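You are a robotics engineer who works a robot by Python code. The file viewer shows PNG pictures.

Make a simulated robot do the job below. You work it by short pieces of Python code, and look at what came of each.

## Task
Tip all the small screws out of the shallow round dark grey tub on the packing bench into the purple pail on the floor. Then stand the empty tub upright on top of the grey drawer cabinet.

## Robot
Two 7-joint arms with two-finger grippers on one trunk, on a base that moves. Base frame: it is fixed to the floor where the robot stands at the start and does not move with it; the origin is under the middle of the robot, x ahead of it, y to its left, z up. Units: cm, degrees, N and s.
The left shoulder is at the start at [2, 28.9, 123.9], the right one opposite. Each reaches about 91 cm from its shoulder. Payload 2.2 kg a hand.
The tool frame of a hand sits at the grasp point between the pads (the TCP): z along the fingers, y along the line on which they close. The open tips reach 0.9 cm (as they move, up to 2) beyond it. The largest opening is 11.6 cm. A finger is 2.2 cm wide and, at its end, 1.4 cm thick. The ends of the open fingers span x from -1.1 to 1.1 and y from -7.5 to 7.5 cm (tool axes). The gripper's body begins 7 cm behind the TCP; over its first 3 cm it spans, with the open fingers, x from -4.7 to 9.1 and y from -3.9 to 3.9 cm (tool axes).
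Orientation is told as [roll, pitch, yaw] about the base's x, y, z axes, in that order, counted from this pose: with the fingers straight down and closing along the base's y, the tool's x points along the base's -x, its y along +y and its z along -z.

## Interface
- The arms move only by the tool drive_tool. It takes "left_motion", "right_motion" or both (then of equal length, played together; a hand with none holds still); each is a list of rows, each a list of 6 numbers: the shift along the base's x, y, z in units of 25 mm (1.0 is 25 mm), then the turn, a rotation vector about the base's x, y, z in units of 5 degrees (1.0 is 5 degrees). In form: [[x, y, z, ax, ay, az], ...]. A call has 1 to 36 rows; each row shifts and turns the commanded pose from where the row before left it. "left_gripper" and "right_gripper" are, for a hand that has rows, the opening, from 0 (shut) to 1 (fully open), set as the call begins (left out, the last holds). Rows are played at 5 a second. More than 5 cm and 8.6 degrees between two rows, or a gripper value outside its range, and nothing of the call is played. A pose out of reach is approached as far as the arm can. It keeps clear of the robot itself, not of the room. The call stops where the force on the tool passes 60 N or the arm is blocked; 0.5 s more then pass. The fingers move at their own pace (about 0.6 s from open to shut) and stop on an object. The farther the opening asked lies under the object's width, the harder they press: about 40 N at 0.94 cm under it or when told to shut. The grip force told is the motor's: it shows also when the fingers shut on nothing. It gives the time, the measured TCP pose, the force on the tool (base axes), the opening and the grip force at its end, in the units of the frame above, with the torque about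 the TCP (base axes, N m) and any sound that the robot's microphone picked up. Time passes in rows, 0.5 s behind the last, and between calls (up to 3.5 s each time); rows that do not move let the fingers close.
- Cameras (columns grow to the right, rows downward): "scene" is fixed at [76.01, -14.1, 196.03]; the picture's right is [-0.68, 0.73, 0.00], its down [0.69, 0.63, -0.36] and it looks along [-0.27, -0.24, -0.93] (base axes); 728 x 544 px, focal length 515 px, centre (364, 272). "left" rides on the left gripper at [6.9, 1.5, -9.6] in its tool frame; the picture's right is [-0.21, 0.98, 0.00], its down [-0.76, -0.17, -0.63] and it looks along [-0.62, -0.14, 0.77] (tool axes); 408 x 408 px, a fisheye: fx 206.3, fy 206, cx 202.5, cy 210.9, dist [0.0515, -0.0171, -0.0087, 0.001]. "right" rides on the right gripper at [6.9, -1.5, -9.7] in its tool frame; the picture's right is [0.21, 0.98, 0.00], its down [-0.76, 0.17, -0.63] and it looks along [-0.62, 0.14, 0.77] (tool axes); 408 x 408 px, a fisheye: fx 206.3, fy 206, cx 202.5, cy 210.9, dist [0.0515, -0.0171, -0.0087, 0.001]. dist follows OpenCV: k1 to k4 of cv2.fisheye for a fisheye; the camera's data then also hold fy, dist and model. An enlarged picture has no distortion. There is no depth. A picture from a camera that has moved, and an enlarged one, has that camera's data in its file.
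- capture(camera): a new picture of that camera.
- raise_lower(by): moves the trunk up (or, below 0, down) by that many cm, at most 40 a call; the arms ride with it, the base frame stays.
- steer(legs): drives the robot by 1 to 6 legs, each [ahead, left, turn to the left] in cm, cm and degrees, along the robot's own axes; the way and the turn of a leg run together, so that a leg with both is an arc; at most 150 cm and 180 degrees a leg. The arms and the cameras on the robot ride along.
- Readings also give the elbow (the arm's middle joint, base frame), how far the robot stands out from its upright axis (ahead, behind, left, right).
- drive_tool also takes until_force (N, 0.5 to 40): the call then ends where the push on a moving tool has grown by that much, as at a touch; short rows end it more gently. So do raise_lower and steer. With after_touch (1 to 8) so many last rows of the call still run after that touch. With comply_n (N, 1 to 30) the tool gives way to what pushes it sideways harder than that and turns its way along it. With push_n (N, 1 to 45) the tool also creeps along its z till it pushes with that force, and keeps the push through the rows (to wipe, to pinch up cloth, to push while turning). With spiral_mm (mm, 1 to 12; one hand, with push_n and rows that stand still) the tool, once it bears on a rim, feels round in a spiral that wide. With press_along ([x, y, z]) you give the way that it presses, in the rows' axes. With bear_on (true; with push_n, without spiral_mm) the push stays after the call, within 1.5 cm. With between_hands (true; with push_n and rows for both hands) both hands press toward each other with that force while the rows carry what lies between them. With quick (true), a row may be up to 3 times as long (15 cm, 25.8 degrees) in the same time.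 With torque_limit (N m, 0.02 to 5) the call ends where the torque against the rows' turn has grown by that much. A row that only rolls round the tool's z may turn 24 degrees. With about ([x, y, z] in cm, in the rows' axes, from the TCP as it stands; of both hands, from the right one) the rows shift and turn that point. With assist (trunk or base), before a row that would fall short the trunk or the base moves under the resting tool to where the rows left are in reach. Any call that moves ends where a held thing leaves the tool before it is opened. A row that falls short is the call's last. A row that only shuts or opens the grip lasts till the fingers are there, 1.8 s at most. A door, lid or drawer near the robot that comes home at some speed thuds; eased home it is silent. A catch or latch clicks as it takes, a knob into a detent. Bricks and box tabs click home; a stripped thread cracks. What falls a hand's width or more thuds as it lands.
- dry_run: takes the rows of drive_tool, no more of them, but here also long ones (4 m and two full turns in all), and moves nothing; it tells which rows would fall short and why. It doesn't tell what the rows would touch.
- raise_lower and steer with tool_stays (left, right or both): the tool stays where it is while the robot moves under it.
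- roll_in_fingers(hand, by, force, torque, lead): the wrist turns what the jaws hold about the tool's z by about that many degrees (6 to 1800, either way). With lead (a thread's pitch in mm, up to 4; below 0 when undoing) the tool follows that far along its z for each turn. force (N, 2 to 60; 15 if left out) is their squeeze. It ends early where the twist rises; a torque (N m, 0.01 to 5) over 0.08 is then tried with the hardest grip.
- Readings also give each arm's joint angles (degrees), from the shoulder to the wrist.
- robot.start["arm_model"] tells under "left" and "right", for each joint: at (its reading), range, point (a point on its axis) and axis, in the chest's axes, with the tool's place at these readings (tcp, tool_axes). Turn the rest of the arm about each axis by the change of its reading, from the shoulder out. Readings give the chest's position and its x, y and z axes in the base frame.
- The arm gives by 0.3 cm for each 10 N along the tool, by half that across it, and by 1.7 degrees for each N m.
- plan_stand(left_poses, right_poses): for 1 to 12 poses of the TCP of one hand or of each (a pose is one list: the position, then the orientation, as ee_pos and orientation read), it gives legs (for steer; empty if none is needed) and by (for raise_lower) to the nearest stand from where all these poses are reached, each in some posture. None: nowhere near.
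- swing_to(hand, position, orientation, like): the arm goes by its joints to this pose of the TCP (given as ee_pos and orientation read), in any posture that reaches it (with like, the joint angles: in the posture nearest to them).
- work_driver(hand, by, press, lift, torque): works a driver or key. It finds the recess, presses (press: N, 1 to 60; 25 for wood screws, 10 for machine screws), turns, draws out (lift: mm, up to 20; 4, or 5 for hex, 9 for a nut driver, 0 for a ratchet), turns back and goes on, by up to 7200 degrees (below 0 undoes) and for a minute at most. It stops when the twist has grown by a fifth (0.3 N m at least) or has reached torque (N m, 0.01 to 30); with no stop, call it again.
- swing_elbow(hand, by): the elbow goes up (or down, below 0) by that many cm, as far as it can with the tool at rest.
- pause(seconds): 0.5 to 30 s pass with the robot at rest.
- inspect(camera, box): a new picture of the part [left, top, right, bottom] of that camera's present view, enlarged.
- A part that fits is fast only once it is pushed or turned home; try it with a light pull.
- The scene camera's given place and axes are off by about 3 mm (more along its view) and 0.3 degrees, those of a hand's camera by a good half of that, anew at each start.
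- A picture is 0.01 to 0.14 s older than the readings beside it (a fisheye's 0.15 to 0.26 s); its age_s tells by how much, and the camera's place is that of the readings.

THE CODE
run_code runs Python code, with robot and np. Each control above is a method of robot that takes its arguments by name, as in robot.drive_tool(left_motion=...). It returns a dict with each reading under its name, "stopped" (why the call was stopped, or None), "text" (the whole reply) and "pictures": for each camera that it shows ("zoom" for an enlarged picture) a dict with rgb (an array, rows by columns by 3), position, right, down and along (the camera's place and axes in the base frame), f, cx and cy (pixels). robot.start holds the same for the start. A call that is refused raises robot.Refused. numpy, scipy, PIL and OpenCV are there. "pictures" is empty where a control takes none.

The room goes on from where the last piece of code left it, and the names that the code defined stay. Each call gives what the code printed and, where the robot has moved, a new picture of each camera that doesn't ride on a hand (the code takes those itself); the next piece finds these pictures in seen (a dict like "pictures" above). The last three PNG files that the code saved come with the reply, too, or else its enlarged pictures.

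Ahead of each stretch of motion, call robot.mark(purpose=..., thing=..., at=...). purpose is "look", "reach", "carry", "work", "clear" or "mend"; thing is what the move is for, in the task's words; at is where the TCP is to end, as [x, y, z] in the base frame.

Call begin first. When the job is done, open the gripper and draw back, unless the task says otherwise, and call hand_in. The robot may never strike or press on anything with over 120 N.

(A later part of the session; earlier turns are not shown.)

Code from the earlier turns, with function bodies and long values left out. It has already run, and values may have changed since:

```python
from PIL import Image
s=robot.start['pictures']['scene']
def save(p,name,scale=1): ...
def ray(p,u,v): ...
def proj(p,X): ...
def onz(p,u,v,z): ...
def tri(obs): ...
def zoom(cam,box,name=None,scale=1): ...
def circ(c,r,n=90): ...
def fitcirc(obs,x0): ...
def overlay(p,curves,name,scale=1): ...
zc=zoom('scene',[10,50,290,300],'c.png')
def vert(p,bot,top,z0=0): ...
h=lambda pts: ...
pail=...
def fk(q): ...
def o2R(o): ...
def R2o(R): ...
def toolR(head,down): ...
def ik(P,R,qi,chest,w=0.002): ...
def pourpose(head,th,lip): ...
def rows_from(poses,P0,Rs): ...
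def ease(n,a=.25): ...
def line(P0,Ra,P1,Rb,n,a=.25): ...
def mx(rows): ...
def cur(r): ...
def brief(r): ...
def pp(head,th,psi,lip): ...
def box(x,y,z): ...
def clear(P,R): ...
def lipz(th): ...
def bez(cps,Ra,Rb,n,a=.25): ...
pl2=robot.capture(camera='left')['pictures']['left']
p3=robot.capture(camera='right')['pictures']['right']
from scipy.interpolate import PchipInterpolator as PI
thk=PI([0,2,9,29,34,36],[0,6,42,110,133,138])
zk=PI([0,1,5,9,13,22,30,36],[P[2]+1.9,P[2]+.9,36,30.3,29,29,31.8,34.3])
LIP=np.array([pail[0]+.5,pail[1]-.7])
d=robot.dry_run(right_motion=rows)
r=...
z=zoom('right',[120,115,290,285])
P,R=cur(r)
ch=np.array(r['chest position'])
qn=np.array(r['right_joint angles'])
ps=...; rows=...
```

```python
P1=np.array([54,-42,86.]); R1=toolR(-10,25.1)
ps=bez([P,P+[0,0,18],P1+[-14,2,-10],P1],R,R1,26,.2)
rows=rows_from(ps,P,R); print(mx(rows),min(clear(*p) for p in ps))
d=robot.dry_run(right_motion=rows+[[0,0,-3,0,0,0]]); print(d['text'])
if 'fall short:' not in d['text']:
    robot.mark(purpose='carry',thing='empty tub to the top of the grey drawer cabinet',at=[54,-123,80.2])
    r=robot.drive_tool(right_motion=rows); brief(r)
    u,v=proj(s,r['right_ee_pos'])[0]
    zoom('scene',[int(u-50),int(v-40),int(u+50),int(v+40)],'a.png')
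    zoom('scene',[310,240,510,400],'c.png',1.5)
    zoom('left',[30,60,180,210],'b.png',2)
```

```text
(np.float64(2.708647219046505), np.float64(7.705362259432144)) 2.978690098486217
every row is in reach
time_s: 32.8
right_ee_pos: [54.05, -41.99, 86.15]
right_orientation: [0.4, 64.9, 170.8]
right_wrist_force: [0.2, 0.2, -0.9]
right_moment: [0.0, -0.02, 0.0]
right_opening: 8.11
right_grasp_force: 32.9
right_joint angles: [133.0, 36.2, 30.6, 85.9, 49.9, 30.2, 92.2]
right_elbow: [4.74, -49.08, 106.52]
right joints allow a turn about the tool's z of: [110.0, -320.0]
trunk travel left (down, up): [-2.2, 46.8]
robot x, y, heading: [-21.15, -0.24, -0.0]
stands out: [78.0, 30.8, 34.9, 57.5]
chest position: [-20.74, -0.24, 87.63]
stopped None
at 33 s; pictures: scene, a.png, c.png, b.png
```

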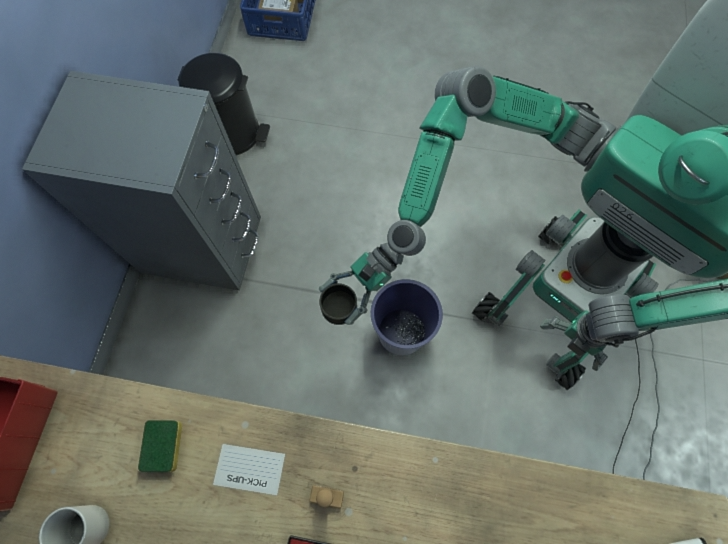

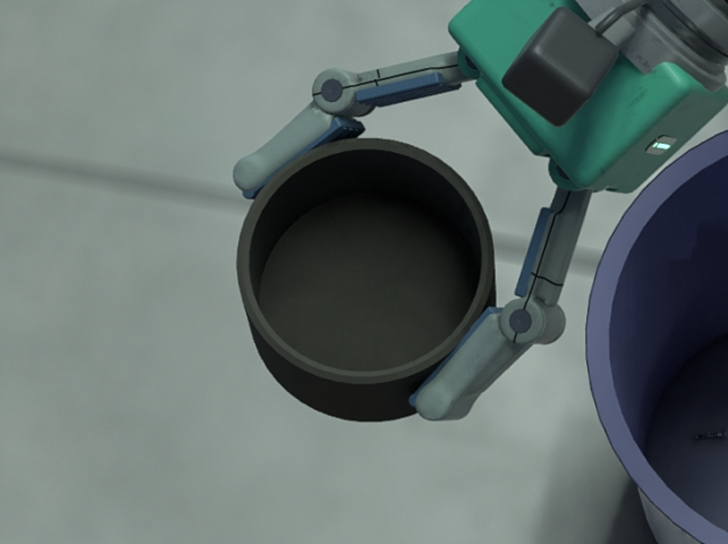

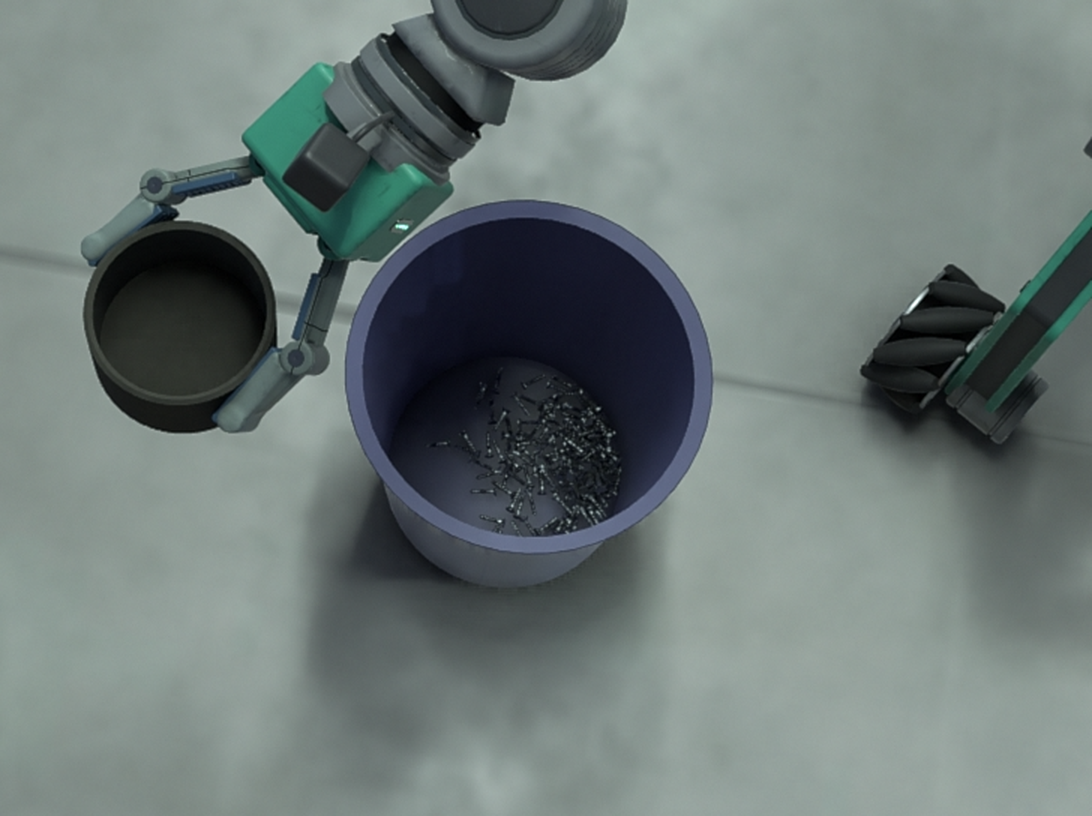

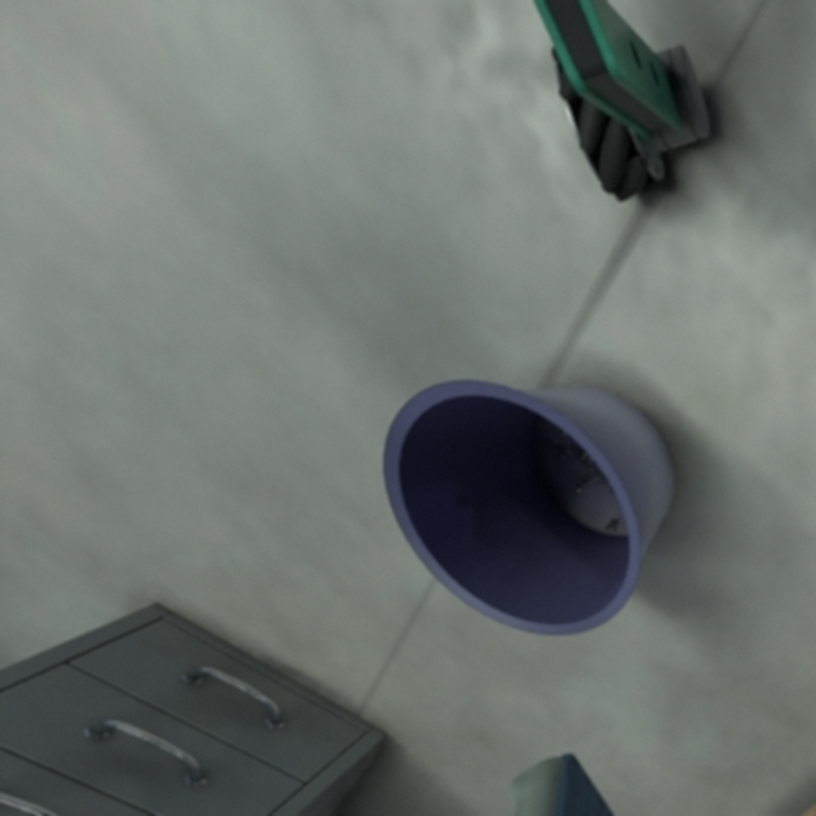

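```python
C=np.array([onz(zc,u,v,77.3) for u,v in [(375,313),(454,90),(153,46),(48,259)]])
edges=[np.linspace(C[i],C[(i+1)%4],12) for i in range(4)]
p4=robot.capture(camera='right')['pictures']['right']; overlay(p4,edges,'a.png',2.5)
p5=zoom('left',[0,130,130,330]); overlay(p5,edges,'b.png',2)
```

```text
at 33 s; pictures: a.png, b.png
```

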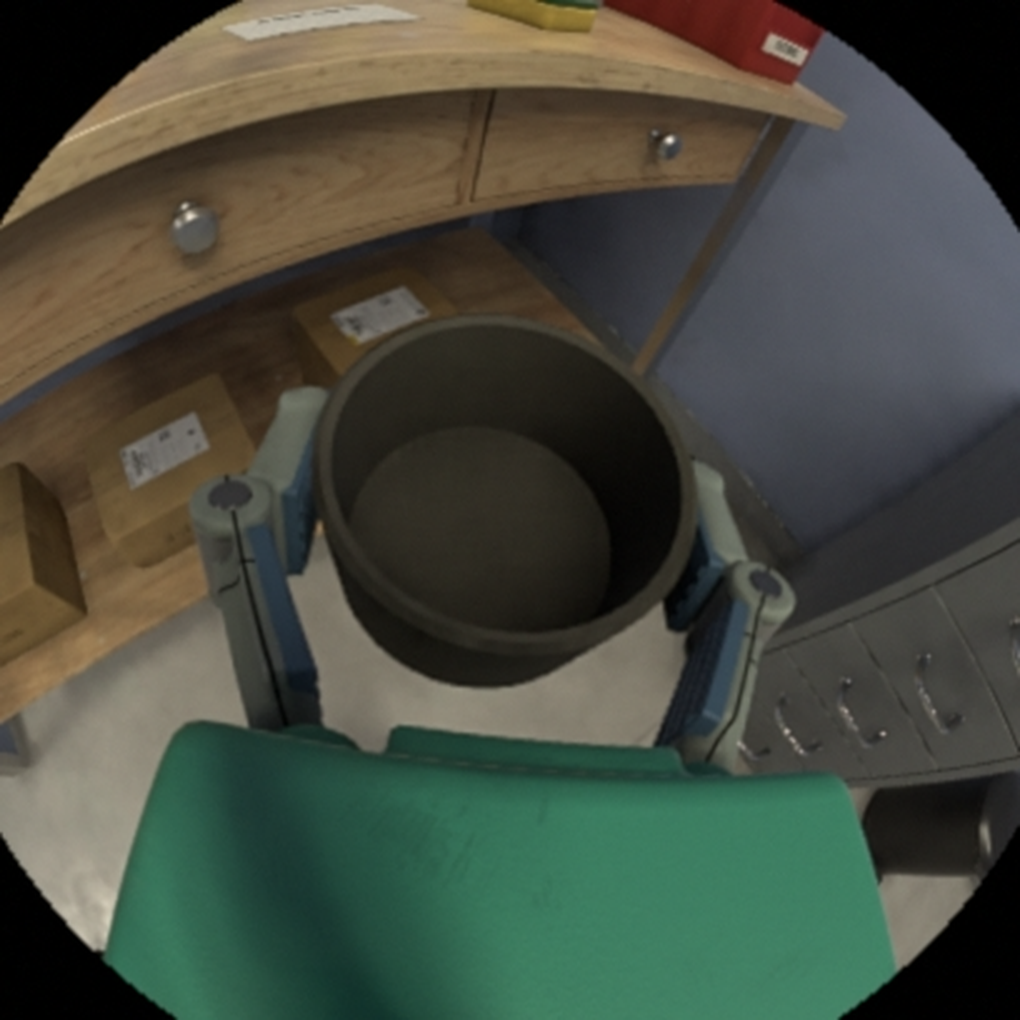

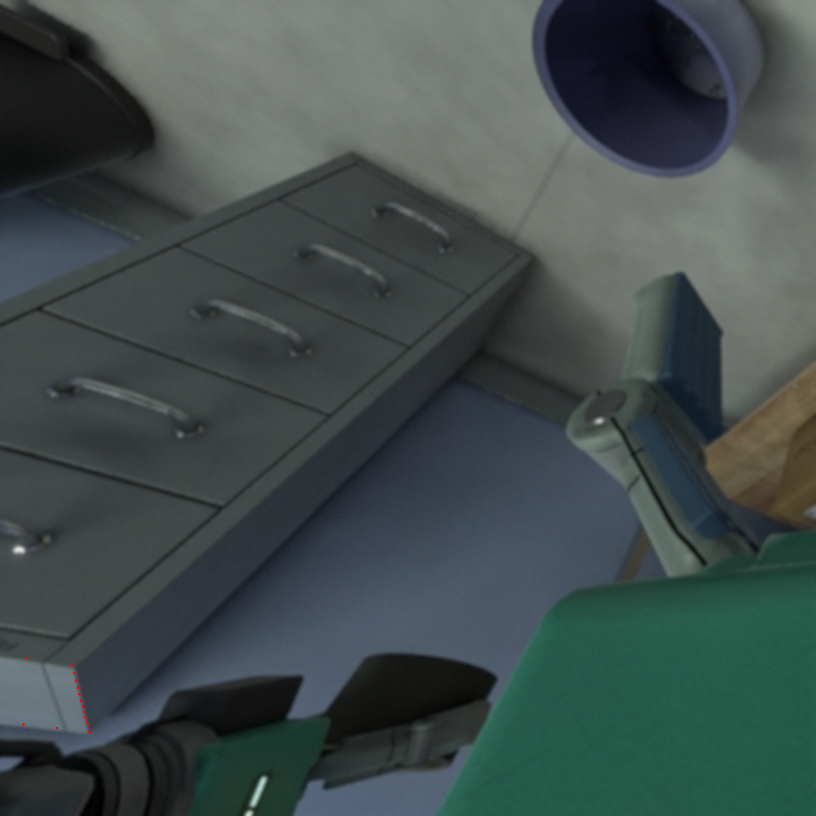

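```python
r=robot.steer(legs=[[0,-79,0]]); brief(r)
p4=robot.capture(camera='right')['pictures']['right']; overlay(p4,edges,'a.png',2)
```

```text
time_s: 36.9
right_ee_pos: [54.34, -120.79, 86.17]
right_orientation: [-0.2, 64.8, 170.4]
right_wrist_force: [-0.4, -0.7, -0.5]
right_moment: [0.04, 0.0, 0.02]
right_opening: 8.11
right_grasp_force: 32.2
right_joint angles: [133.1, 35.7, 30.7, 85.9, 50.4, 30.7, 92.3]
right_elbow: [5.24, -128.08, 106.8]
trunk travel left (down, up): [-2.1, 46.9]
robot x, y, heading: [-21.11, -78.71, 0.3]
stands out: [78.0, 30.7, 34.6, 57.7]
chest position: [-20.64, -79.67, 87.63]
stopped None
at 37 s; pictures: scene, a.png
```

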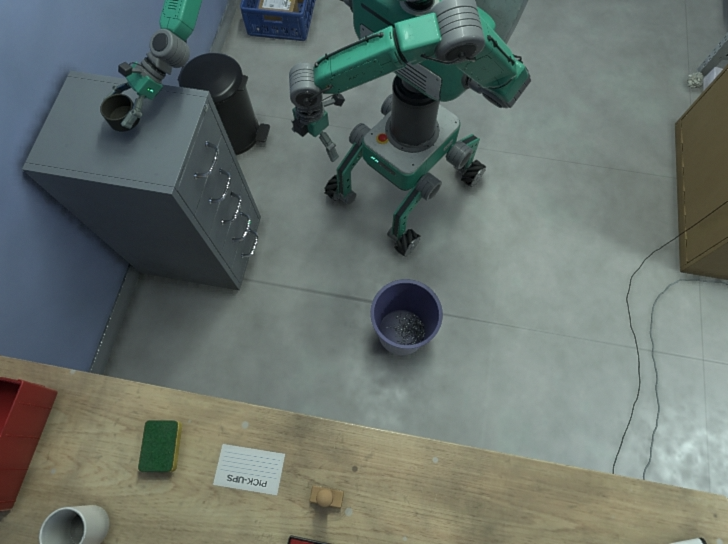

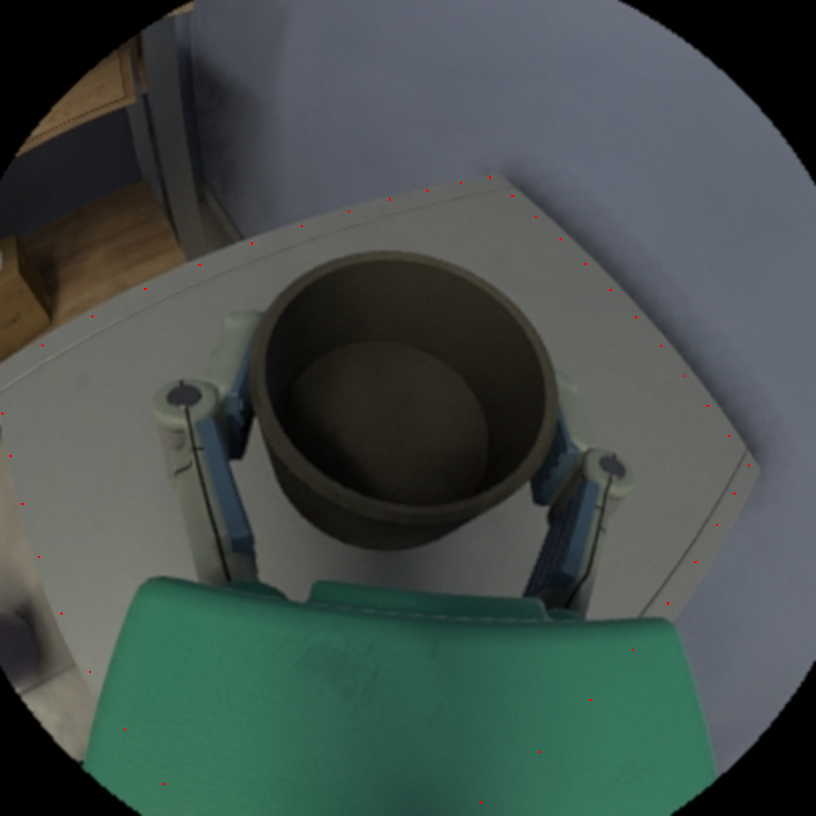

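```python
robot.mark(purpose='carry',thing='empty tub onto the top of the grey drawer cabinet',at=[54.3,-120.8,80.2])
rows=[[0,0,-.2,0,0,0]]*9+[[0,0,-.08,0,0,0]]*12
r=robot.drive_tool(right_motion=rows,until_force=3.5); brief(r)
zoom('scene',[75,60,185,160],'a.png')
save(robot.capture(camera='right')['pictures']['right'],'b.png',2)
```

```text
time_s: 40.1
right_ee_pos: [54.34, -120.72, 81.37]
right_orientation: [-0.1, 64.8, 170.4]
right_wrist_force: [-0.2, 0.0, -0.4]
right_moment: [-0.03, -0.06, 0.0]
right_opening: 8.11
right_grasp_force: 32.8
right_joint angles: [127.0, 38.3, 33.8, 86.9, 40.3, 32.6, 98.9]
right_elbow: [6.42, -128.96, 103.59]
right joints allow a turn about the tool's z of: [130.0, -290.0]
trunk travel left (down, up): [-2.1, 46.9]
robot x, y, heading: [-20.73, -79.26, -0.1]
stands out: [78.1, 30.8, 34.9, 58.6]
chest position: [-20.56, -79.44, 87.72]
stopped in row 13 (right hand): the force on the tool changed by as much as was asked; the commanded pose now lies on the row's line, as far along as the tool got
stopped stopped in row 13 (right hand): the force on the tool changed by as much as was asked; the commanded pose now lies on the row's line, as far along as the tool got
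at 40 s; pictures: scene, a.png, b.png
```

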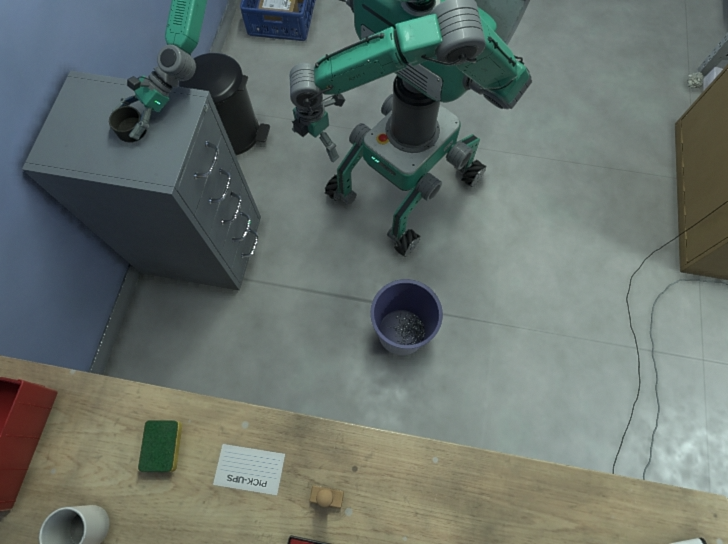

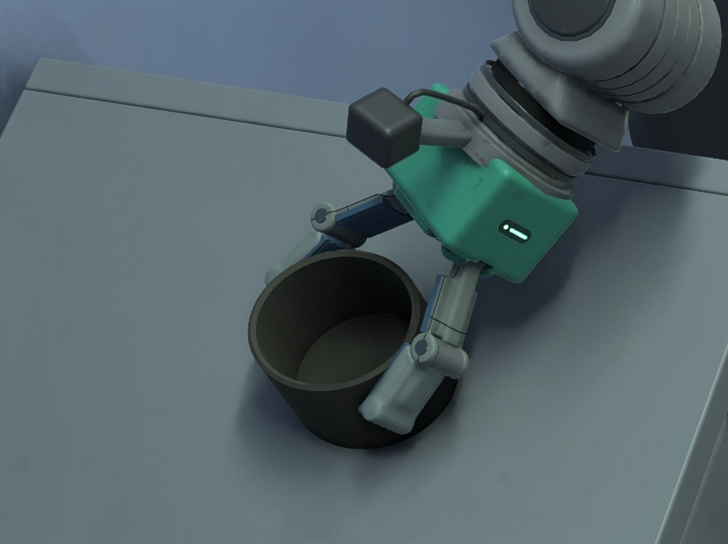

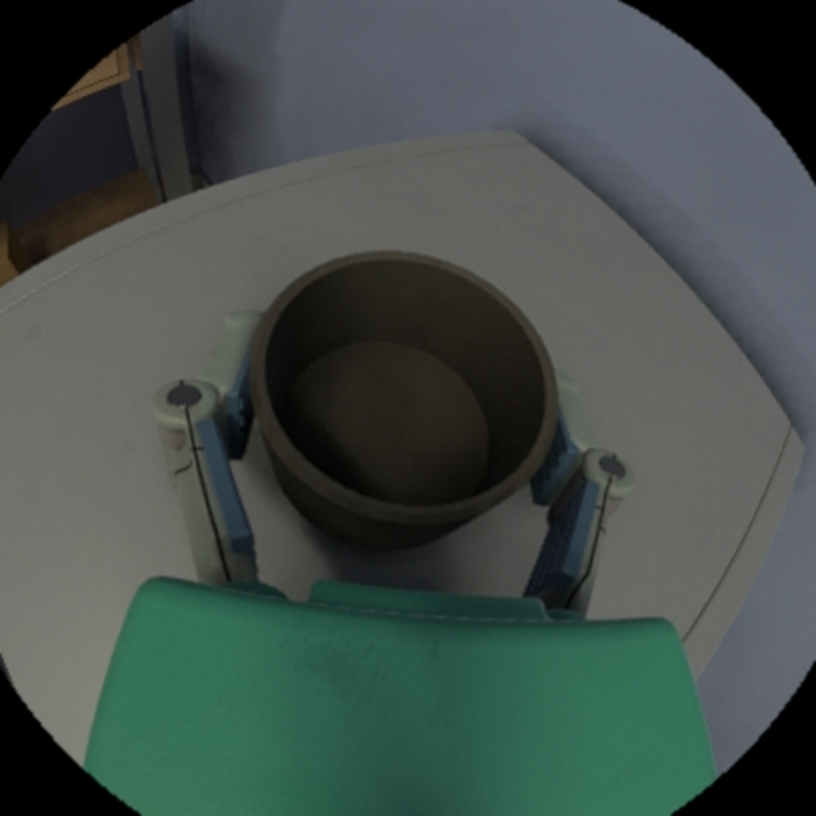

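```python
p6=robot.capture(camera='right')['pictures']['right']
print(tri([(zc,48,259),(p6,513/2,131/2)]),tri([(zc,153,46),(p6,803/2,446/2)]))
print(tri([(zc,48,259),(p4,497/2,174/2)]),tri([(zc,153,46),(p4,759/2,468/2)]))
pl3=robot.capture(camera='left')['pictures']['left']; u,v=proj(pl3,[54.3,-120.7,79])[0]; print(u,v)
save(pl3,'a.png',2)
z=zoom('left',[max(0,int(u-30)),int(v-30),max(0,int(u-30))+60,int(v+30)],'b.png',2)
```

```text
(array([  82.64755574, -132.51455871,   77.74822894]), [np.float64(0.22755537113205848), np.float64(0.227555371132095)]) (array([  54.0296652 , -150.34006745,   77.79270292]), [np.float64(0.2954464463591649), np.float64(0.2954464463591872)])
(array([  82.69946244, -132.92585652,   77.52571089]), [np.float64(0.3626628780930646), np.float64(0.36266287809307385)]) (array([  53.95685041, -150.50483156,   77.8858802 ]), [np.float64(0.4691599531234225), np.float64(0.4691599531234127)])
52.92456605462931 309.8642841153944
at 40 s; pictures: a.png, b.png
```

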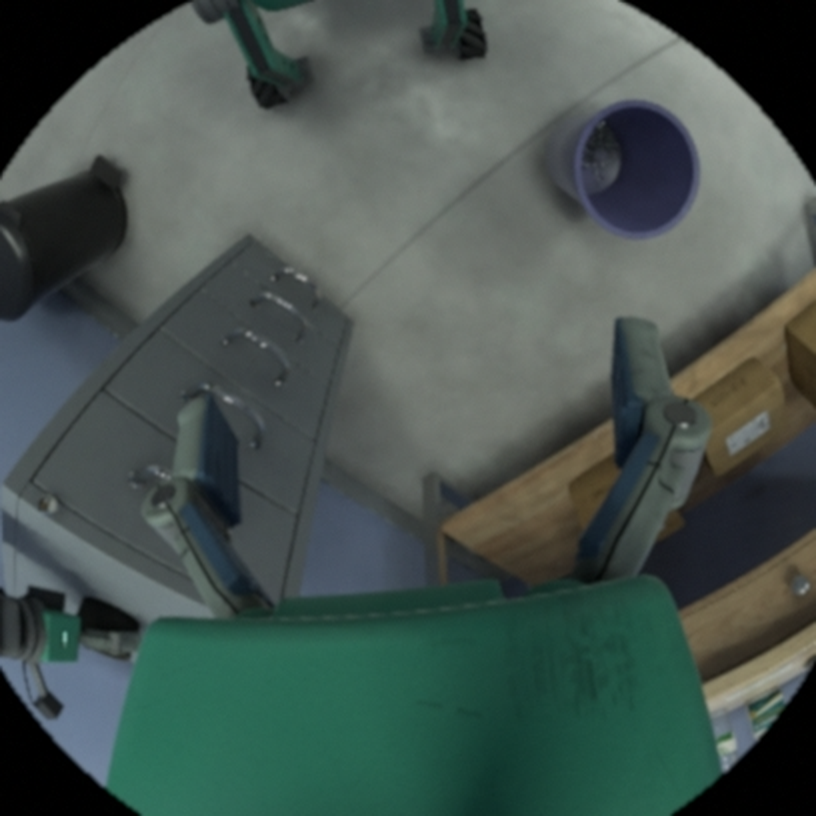

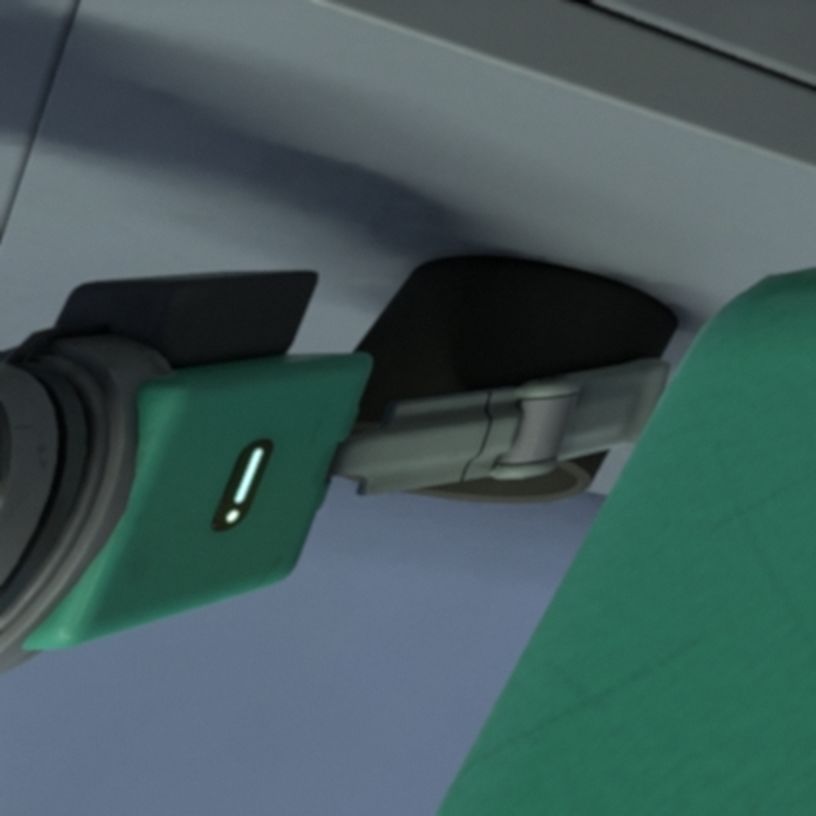

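```python
P,R=cur(r); P1=P-R[:,2]*15+[0,0,2.5]
rows=[[0]*6]*3+rows_from(line(P,R,P1,R,9,.35),P,R)
d=robot.dry_run(right_motion=rows); print(d['text'])
if 'fall short:' not in d['text']:
    robot.mark(purpose='clear',thing='empty tub on the grey drawer cabinet',at=P1.tolist())
    r=robot.drive_tool(right_motion=rows,right_gripper=1.0); brief(r)
    zoom('scene',[20,40,240,210],'a.png')
    save(robot.capture(camera='right')['pictures']['right'],'b.png',2)
    zoom('left',[230,20,380,170],'c.png',2)
```

```text
every row is in reach
time_s: 43.3
right_ee_pos: [40.96, -118.56, 90.18]
right_orientation: [-0.2, 64.8, 170.4]
right_wrist_force: [-0.4, 0.2, 0.5]
right_moment: [0.0, -0.02, 0.03]
right_opening: 11.4
right_grasp_force: 0.1
right_joint angles: [151.9, 48.3, 29.2, 114.7, 48.3, 46.1, 93.0]
right_elbow: [-4.34, -134.11, 108.69]
right joints allow a turn about the tool's z of: [100.0, -290.0]
trunk travel left (down, up): [-2.1, 46.9]
robot x, y, heading: [-20.74, -79.26, -0.1]
stands out: [64.1, 30.8, 34.9, 63.8]
chest position: [-20.61, -79.47, 87.72]
stopped None
at 43 s; pictures: scene, a.png, b.png, c.png
```

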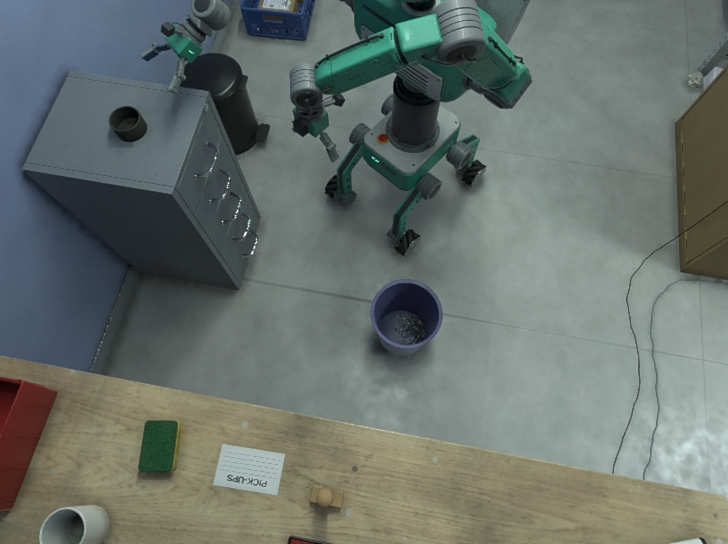

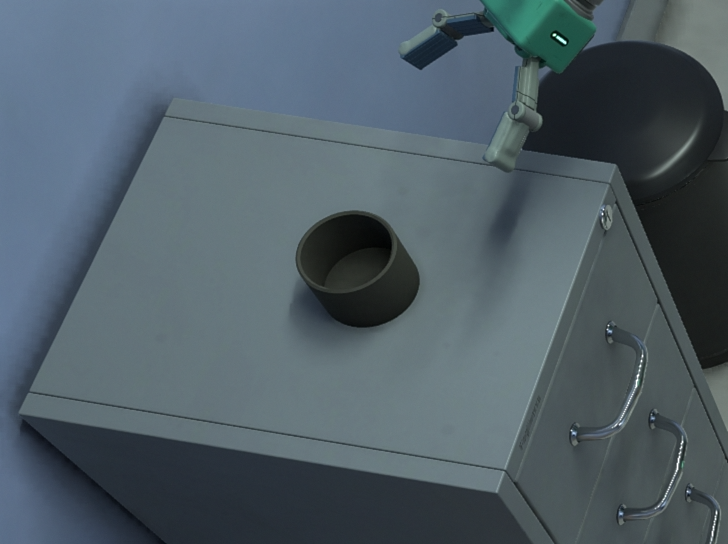

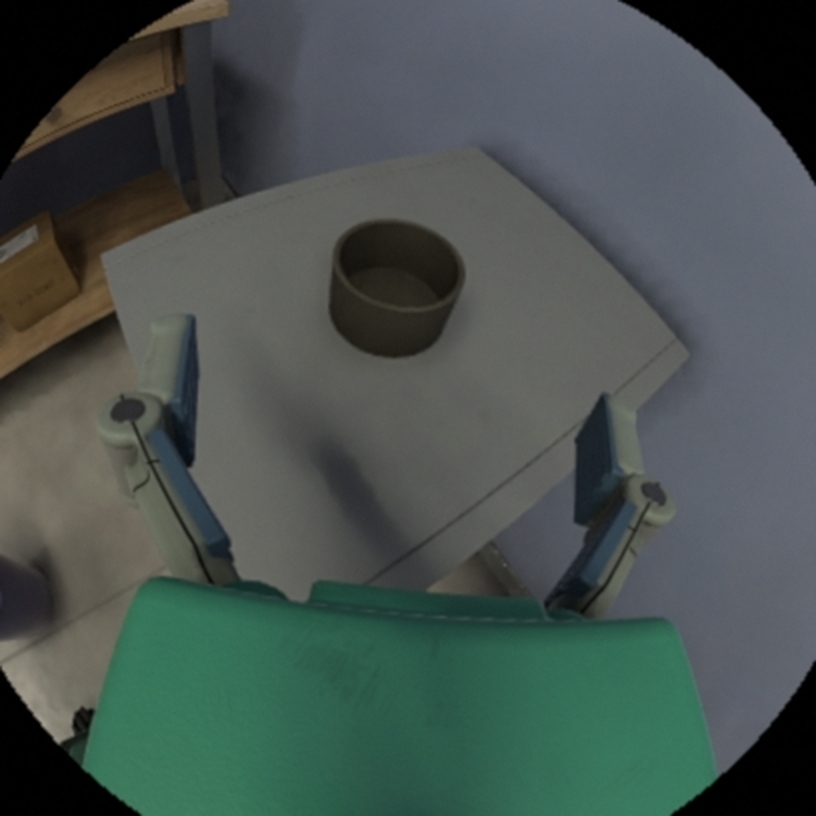

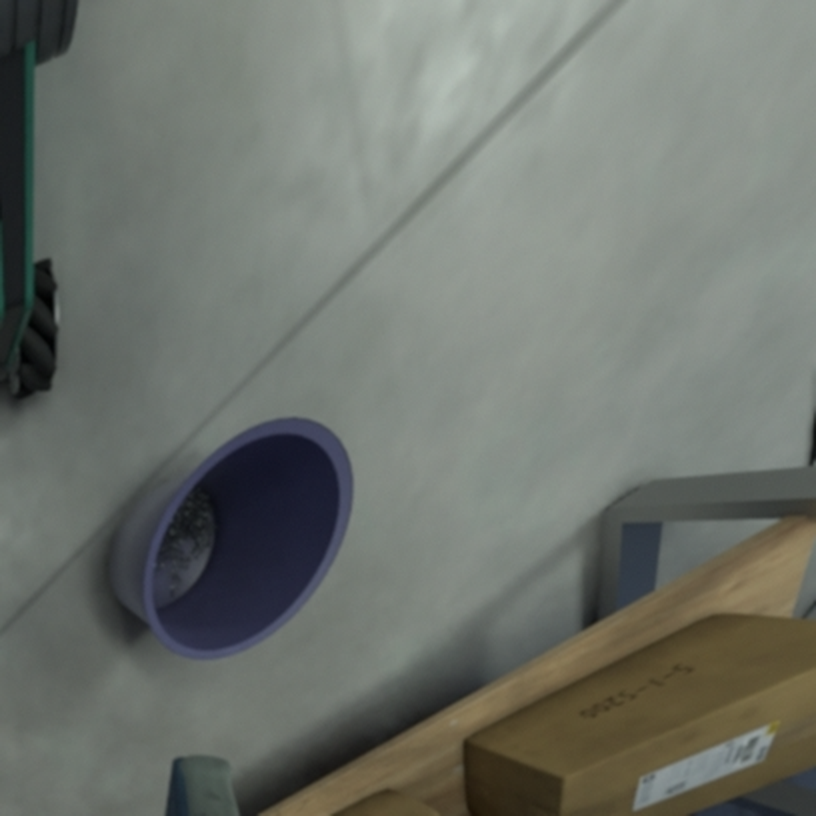

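Request:
hand_in()

```text
Handed in.
```

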